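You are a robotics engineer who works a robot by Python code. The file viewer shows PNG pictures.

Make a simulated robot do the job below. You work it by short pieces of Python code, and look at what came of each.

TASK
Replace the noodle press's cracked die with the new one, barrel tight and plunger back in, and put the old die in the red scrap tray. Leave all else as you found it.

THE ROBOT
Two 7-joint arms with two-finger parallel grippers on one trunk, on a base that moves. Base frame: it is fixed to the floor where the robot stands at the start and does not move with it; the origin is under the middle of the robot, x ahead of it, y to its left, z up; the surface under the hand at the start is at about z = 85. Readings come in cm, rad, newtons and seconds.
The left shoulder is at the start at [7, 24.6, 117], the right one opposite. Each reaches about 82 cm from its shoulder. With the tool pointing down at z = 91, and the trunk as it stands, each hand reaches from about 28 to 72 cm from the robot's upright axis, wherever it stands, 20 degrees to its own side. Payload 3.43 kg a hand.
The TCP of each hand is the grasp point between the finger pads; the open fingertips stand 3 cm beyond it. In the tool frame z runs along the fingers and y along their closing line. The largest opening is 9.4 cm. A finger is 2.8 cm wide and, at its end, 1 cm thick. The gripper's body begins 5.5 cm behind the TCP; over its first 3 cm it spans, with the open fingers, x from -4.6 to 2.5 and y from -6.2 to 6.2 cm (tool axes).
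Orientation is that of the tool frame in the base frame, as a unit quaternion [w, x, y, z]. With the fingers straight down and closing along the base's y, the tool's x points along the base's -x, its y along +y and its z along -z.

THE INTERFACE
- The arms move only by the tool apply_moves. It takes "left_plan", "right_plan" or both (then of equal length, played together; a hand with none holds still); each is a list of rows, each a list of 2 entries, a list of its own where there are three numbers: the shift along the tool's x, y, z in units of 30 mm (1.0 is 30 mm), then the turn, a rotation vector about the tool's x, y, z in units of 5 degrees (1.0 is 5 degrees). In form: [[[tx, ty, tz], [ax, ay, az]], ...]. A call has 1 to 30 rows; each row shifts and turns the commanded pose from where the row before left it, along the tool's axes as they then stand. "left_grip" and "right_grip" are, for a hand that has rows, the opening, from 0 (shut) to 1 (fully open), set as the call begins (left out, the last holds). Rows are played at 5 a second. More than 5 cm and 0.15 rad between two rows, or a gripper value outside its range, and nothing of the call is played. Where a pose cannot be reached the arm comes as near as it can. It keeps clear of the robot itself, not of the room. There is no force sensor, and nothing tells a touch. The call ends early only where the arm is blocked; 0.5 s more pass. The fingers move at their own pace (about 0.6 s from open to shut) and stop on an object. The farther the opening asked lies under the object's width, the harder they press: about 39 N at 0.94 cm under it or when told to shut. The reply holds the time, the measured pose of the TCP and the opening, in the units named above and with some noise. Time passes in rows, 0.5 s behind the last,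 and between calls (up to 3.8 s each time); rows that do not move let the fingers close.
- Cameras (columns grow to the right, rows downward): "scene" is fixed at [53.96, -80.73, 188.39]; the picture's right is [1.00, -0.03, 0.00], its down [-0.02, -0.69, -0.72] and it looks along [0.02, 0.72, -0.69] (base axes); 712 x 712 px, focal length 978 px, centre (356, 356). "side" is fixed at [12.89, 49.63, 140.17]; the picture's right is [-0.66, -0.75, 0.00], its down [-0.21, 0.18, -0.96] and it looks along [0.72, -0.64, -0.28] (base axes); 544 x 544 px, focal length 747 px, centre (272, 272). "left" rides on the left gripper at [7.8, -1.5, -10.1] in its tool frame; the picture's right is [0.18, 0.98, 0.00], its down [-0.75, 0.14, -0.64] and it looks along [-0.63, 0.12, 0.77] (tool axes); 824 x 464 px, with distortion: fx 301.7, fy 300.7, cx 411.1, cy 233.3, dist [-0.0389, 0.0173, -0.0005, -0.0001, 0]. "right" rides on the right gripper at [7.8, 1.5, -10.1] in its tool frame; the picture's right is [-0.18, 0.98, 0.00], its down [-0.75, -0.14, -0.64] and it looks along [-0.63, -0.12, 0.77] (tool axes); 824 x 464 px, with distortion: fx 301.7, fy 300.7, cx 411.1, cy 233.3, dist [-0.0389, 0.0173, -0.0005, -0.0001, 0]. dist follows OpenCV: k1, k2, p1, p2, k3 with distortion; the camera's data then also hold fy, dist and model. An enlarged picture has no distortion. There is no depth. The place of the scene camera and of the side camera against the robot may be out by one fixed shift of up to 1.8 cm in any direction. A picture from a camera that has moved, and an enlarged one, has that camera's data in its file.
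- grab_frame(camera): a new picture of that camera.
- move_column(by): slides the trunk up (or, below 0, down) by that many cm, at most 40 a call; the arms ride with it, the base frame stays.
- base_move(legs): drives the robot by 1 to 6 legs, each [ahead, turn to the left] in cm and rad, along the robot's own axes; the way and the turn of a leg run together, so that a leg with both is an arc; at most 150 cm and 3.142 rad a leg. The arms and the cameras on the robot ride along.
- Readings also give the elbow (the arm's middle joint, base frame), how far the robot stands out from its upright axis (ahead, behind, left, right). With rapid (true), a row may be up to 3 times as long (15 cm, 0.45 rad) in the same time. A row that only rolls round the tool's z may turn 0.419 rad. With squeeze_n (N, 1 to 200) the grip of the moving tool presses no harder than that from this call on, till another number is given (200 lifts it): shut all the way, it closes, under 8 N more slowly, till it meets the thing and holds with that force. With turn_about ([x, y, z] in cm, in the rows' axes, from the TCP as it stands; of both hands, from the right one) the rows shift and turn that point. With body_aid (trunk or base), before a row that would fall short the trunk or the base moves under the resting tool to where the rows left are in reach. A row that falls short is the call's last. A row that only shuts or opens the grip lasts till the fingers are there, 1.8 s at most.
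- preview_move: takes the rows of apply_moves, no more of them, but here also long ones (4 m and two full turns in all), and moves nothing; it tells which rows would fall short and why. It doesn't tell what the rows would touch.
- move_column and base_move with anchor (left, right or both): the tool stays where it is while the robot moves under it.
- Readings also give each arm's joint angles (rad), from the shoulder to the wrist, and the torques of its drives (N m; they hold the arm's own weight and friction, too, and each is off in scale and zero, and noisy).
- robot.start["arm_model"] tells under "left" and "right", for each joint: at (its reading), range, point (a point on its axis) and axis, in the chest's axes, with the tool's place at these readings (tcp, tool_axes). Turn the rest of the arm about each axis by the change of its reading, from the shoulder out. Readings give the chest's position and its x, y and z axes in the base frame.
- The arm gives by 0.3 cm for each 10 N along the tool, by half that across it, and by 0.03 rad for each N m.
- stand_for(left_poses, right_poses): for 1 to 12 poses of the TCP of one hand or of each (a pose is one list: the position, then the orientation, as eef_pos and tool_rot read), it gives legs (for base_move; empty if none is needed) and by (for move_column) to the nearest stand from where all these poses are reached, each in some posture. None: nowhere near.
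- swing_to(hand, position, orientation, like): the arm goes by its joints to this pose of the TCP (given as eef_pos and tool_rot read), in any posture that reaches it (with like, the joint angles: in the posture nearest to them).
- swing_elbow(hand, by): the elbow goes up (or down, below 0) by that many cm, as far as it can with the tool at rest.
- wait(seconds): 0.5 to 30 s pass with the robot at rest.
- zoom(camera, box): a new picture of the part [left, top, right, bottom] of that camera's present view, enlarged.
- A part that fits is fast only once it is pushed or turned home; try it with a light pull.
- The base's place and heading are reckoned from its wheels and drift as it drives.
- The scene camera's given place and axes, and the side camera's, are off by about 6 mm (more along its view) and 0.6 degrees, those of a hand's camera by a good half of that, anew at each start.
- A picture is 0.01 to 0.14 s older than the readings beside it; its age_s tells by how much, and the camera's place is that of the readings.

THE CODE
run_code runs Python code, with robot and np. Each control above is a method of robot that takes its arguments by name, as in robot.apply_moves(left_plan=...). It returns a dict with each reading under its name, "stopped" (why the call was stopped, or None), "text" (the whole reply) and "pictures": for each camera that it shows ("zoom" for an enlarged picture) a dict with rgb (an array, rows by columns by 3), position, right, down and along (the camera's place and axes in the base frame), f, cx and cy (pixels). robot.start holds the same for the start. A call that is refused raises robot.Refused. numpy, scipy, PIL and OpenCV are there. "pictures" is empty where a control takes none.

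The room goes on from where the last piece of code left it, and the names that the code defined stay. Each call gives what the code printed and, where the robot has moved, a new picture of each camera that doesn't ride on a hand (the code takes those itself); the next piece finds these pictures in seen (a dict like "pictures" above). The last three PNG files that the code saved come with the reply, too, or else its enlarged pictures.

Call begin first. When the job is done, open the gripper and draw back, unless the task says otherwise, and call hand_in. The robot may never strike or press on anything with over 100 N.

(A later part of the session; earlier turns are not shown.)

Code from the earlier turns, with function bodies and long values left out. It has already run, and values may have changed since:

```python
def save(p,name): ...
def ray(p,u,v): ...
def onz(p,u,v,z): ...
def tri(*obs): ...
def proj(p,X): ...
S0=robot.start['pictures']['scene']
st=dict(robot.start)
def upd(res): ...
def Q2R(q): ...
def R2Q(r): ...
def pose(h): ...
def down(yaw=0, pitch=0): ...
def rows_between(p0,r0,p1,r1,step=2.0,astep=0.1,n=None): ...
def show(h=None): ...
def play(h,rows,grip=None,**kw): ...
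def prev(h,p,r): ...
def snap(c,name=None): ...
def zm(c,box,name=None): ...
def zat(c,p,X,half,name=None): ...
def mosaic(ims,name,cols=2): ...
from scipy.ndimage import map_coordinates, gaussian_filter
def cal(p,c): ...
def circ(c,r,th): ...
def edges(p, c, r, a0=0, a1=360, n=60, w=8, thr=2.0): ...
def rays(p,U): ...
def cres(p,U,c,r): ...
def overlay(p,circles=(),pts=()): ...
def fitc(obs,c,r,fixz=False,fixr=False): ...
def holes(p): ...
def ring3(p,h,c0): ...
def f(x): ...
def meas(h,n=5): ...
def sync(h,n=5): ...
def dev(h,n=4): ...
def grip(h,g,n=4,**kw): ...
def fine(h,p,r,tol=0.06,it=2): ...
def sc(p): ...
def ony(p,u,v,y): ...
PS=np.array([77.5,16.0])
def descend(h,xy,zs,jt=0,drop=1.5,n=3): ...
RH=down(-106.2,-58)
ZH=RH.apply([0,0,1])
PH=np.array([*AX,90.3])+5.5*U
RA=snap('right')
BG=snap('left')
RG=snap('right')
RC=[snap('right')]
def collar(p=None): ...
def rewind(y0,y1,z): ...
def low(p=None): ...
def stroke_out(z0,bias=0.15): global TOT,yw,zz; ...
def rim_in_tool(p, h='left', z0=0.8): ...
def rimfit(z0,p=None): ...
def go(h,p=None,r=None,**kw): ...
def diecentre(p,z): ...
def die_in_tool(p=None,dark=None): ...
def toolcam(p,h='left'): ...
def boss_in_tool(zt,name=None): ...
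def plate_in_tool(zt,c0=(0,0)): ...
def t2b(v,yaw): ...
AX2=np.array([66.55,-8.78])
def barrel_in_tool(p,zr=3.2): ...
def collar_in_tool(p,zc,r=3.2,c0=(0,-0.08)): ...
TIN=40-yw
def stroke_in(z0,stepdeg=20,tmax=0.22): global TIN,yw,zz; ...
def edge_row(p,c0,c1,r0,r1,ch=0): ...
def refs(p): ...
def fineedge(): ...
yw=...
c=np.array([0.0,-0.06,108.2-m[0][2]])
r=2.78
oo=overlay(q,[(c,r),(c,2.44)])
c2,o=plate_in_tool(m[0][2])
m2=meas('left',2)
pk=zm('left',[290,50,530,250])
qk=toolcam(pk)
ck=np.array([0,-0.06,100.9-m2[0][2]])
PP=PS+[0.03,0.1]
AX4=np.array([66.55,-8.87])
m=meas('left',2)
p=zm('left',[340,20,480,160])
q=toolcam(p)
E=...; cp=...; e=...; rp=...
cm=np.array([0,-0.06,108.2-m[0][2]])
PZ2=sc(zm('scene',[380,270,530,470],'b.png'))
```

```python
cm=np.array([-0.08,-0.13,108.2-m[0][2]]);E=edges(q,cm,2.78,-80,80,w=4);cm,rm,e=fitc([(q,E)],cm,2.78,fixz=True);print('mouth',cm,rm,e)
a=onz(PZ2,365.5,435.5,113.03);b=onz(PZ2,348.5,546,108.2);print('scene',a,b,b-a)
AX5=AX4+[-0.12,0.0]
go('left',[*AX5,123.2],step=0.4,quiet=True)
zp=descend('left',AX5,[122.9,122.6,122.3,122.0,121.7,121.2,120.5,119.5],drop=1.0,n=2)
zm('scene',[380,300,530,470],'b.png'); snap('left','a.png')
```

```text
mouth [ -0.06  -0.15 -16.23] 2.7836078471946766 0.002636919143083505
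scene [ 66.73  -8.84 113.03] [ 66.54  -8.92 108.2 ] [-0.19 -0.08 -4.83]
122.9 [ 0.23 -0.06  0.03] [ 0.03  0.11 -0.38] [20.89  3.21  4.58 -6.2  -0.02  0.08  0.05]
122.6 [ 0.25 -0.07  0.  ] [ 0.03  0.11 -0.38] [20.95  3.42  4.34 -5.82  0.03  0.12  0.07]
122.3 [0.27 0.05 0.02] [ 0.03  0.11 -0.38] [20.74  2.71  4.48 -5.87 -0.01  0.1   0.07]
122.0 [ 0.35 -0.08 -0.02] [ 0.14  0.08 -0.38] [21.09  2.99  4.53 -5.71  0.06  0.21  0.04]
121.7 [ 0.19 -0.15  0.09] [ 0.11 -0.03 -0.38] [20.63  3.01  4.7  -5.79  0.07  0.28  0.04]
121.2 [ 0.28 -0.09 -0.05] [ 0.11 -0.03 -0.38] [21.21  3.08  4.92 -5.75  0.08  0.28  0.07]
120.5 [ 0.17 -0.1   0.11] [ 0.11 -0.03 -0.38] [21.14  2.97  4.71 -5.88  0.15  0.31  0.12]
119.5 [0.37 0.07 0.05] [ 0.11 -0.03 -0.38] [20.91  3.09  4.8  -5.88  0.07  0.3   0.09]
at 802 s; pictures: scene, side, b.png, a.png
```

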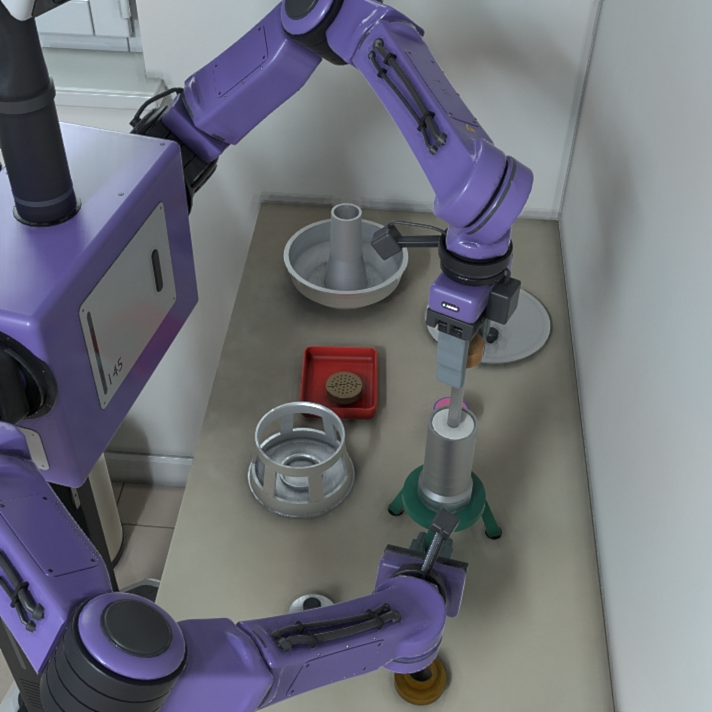

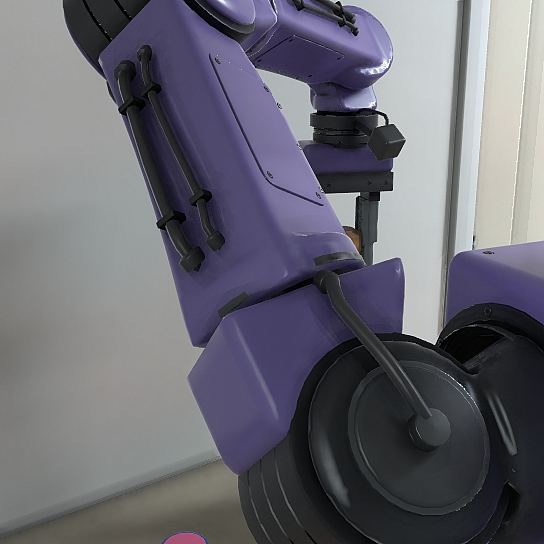

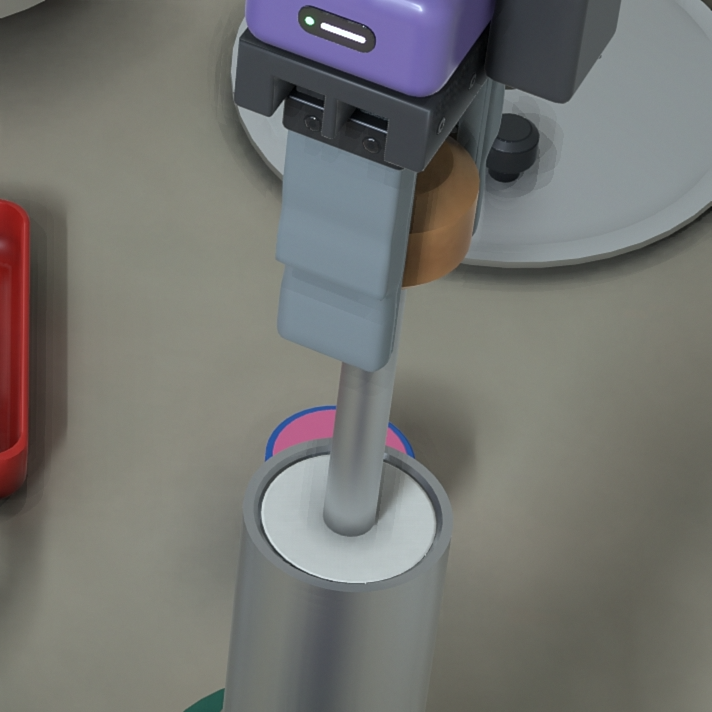

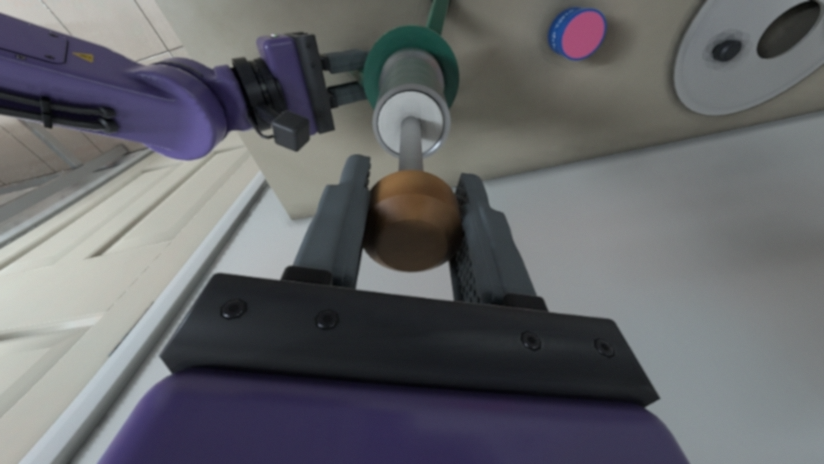

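```python
AX5=AX5+[-0.08,0.02]
zp=descend('left',AX5,[118,116.5,115,113.5,112.8,112.5,112.3,112.15,112.0,111.85,111.7,111.5],drop=1.3,n=2)
print(zp,st['left_eef_pos'])
zm('scene',[380,330,530,480],'b.png')
```

```text
118 [ 0.23 -0.02  0.05] [ 0.    0.   -0.49] [21.21  2.34  5.18 -5.71  0.07  0.18  0.1 ]
116.5 [ 0.4  -0.02 -0.1 ] [-0.08  0.14 -0.49] [21.45  2.43  4.88 -5.77  0.    0.04  0.08]
115 [ 0.23  0.01 -0.07] [ 0.11 -0.03 -0.38] [21.52  2.28  5.33 -5.63  0.18  0.34  0.11]
113.5 [ 0.27 -0.04  0.02] [ 0.11 -0.03 -0.38] [21.13  2.37  5.15 -5.21  0.25  0.41  0.08]
112.8 [ 0.2  -0.09 -0.09] [ 0.11 -0.03 -0.38] [21.61  2.06  5.36 -5.58  0.19  0.36  0.08]
112.5 [ 0.26 -0.05 -0.  ] [ 0.11 -0.03 -0.38] [21.39  2.35  5.4  -5.23  0.27  0.32  0.1 ]
112.3 [ 0.27 -0.01  0.1 ] [ 0.08 -0.14 -0.38] [21.12  2.01  5.29 -5.17  0.3   0.38  0.06]
112.15 [ 0.31 -0.02 -0.05] [ 0.14  0.08 -0.38] [21.05  2.52  5.34 -5.21  0.1   0.33  0.1 ]
112.0 [ 0.35 -0.1   0.19] [ 0.36  0.02 -0.38] [18.61  1.81  4.23 -4.52  0.04  0.74  0.08]
contact
112.0 [66.7, -8.95, 112.19]
at 820 s; pictures: scene, side, b.png
```

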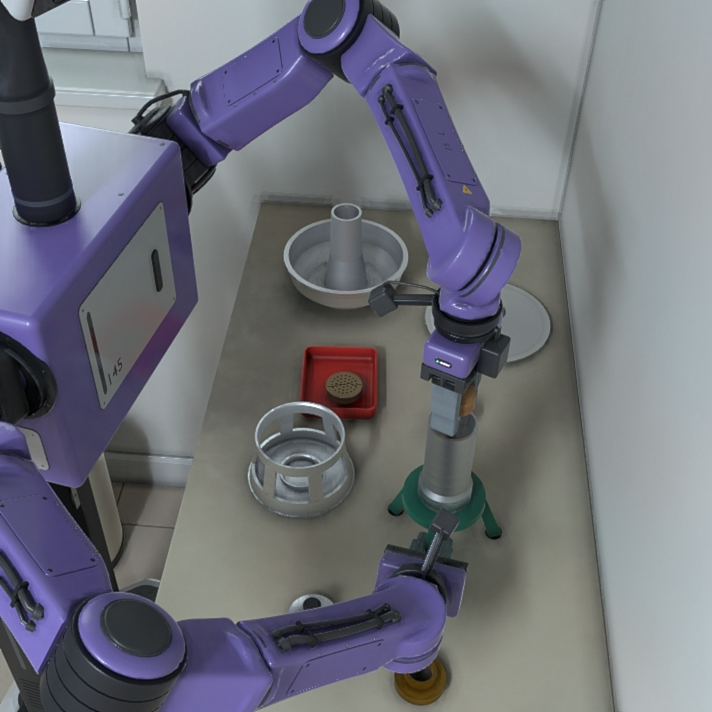

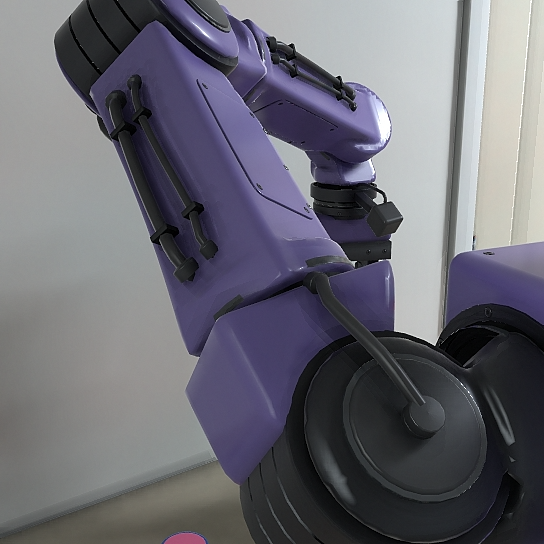

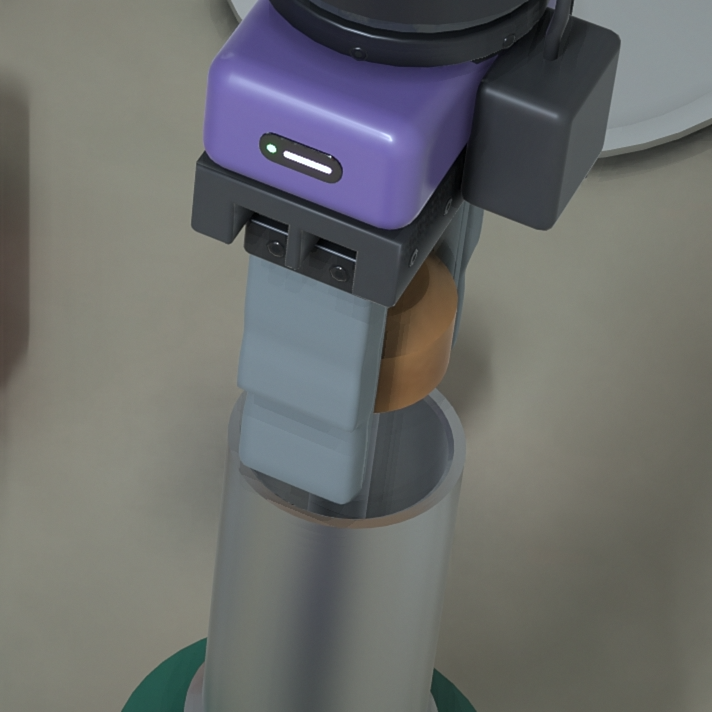

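```python
go('left',[*AX5,112.08],step=0.3,quiet=True)
grip('left',0.55,3); grip('left',0.8,3,squeeze_n=200)
go('left',[*AX5,123],step=1.2,quiet=True)
LF=snap('left')
go('left',[64,15,124],down(-20),step=2,grip=1.0,quiet=True)
grip('right',0.32,3); grip('right',0.5,3)
go('right',PH-5*ZH,RH,step=0.8,quiet=True)
go('right',PH-12*ZH+[0,0,6],RH,step=1.5,quiet=True)
RF=snap('right')
go('right',[46,-38,118],down(-17),step=2,grip=1.0,quiet=True)
show()
F=snap('scene')
mosaic([S0['rgb'][180:,220:620],F['rgb'][180:,220:620]],'a.png')
zm('scene',[370,360,530,620],'b.png')
mosaic([RA,RF,LF,zm('scene',[290,335,390,435])['rgb'][::2,::2]],'c.png')
```

```text
left p [ 64.27  14.9  123.98] z [-0.  0. -1.] y [0.35 0.94 0.  ] w 9.4 q [ 2.71  0.96  0.92  1.97 -0.2  -2.07  1.49] tq [13.07 -4.51  5.4  -4.05 -0.04  0.15  0.12]
right p [ 45.95 -37.9  118.12] z [ 0.  0. -1.] y [0.29 0.96 0.  ] w 9.4 q [ 2.64  1.33  0.92  2.11 -0.36 -2.25  1.55] tq [ 9.38 -7.35  7.65 -3.94  0.    0.04 -0.01]
at 839 s; pictures: scene, side, a.png, b.png, c.png
```

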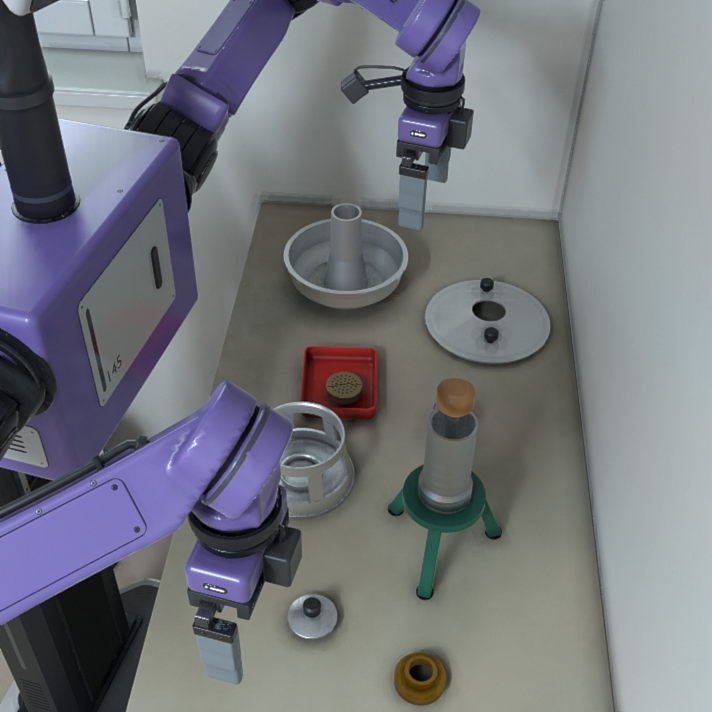

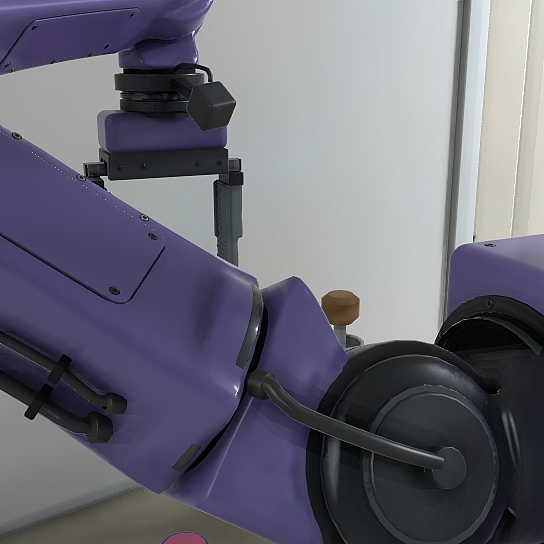

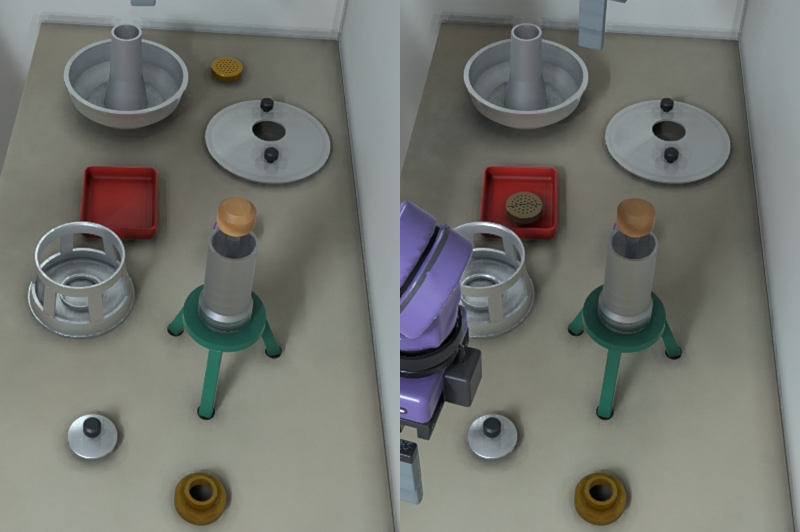

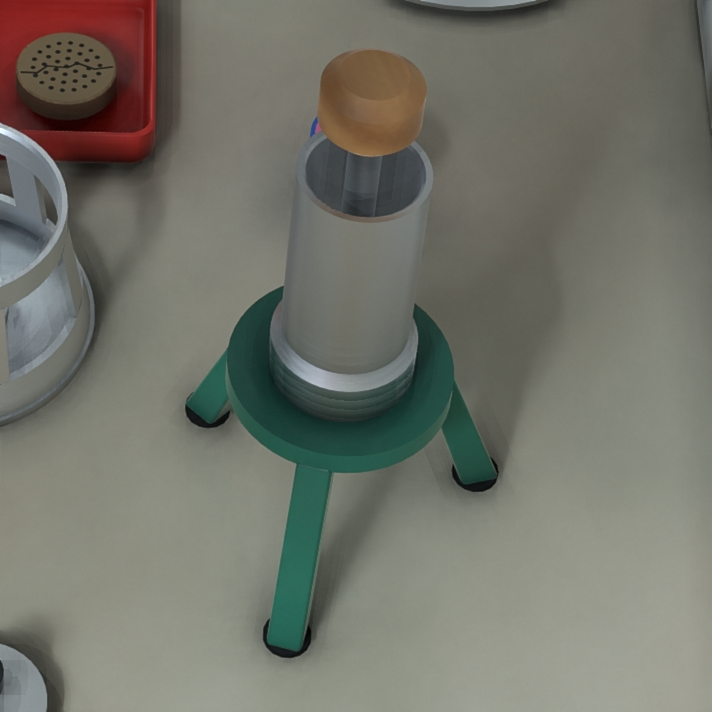

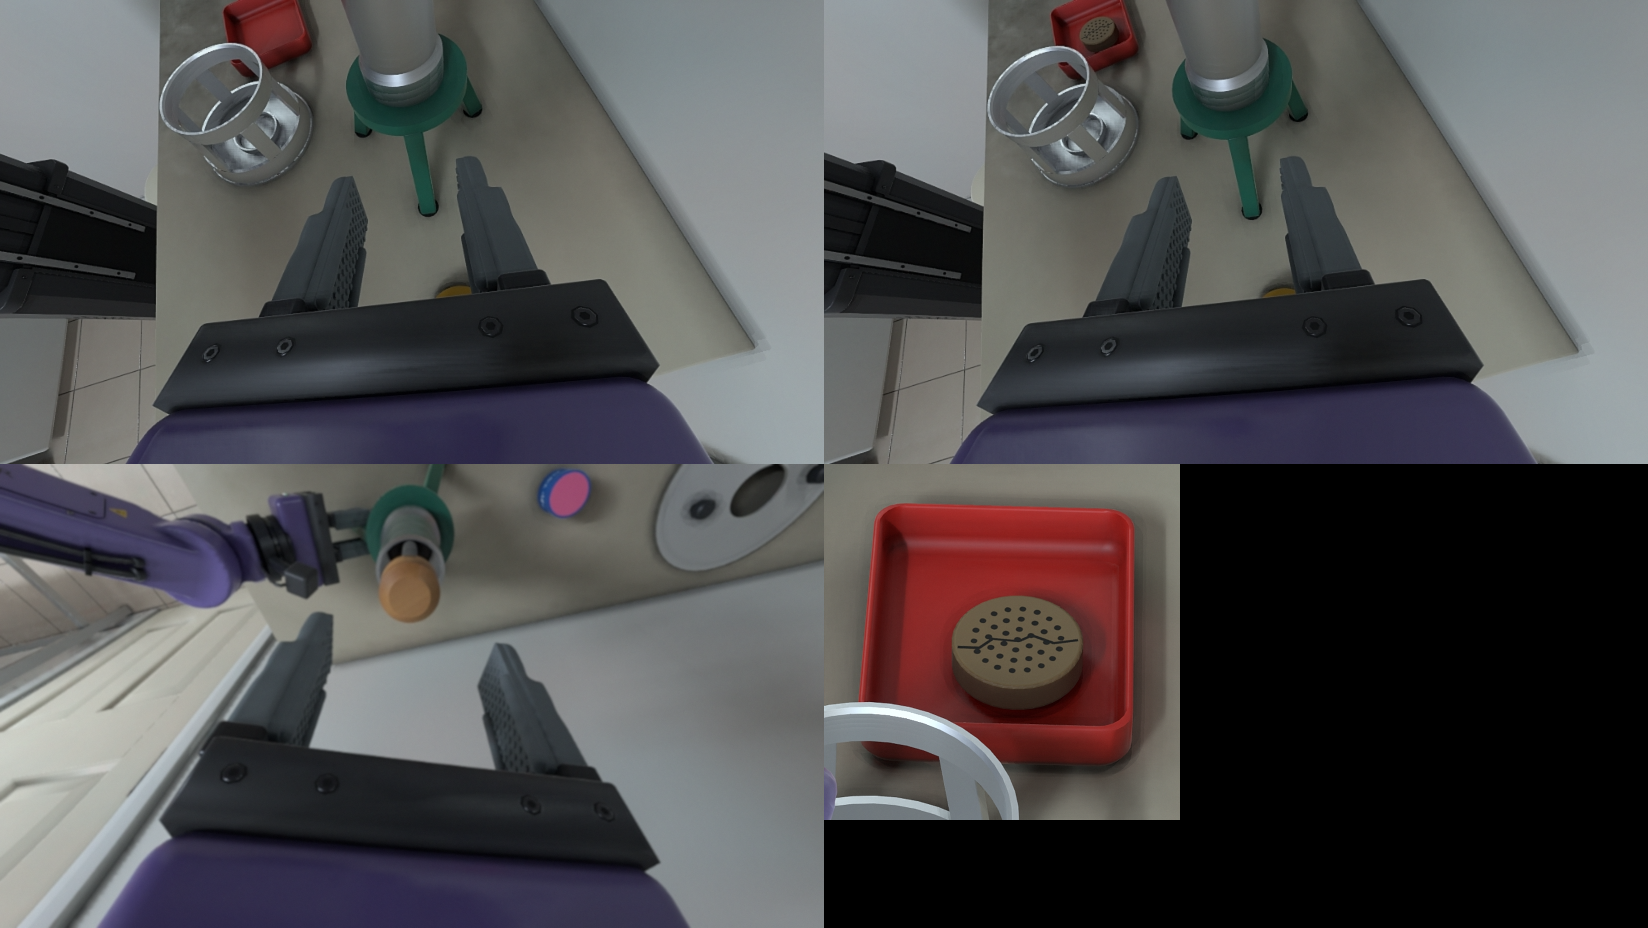

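Request:
hand_in()

```text
Handed in.
```

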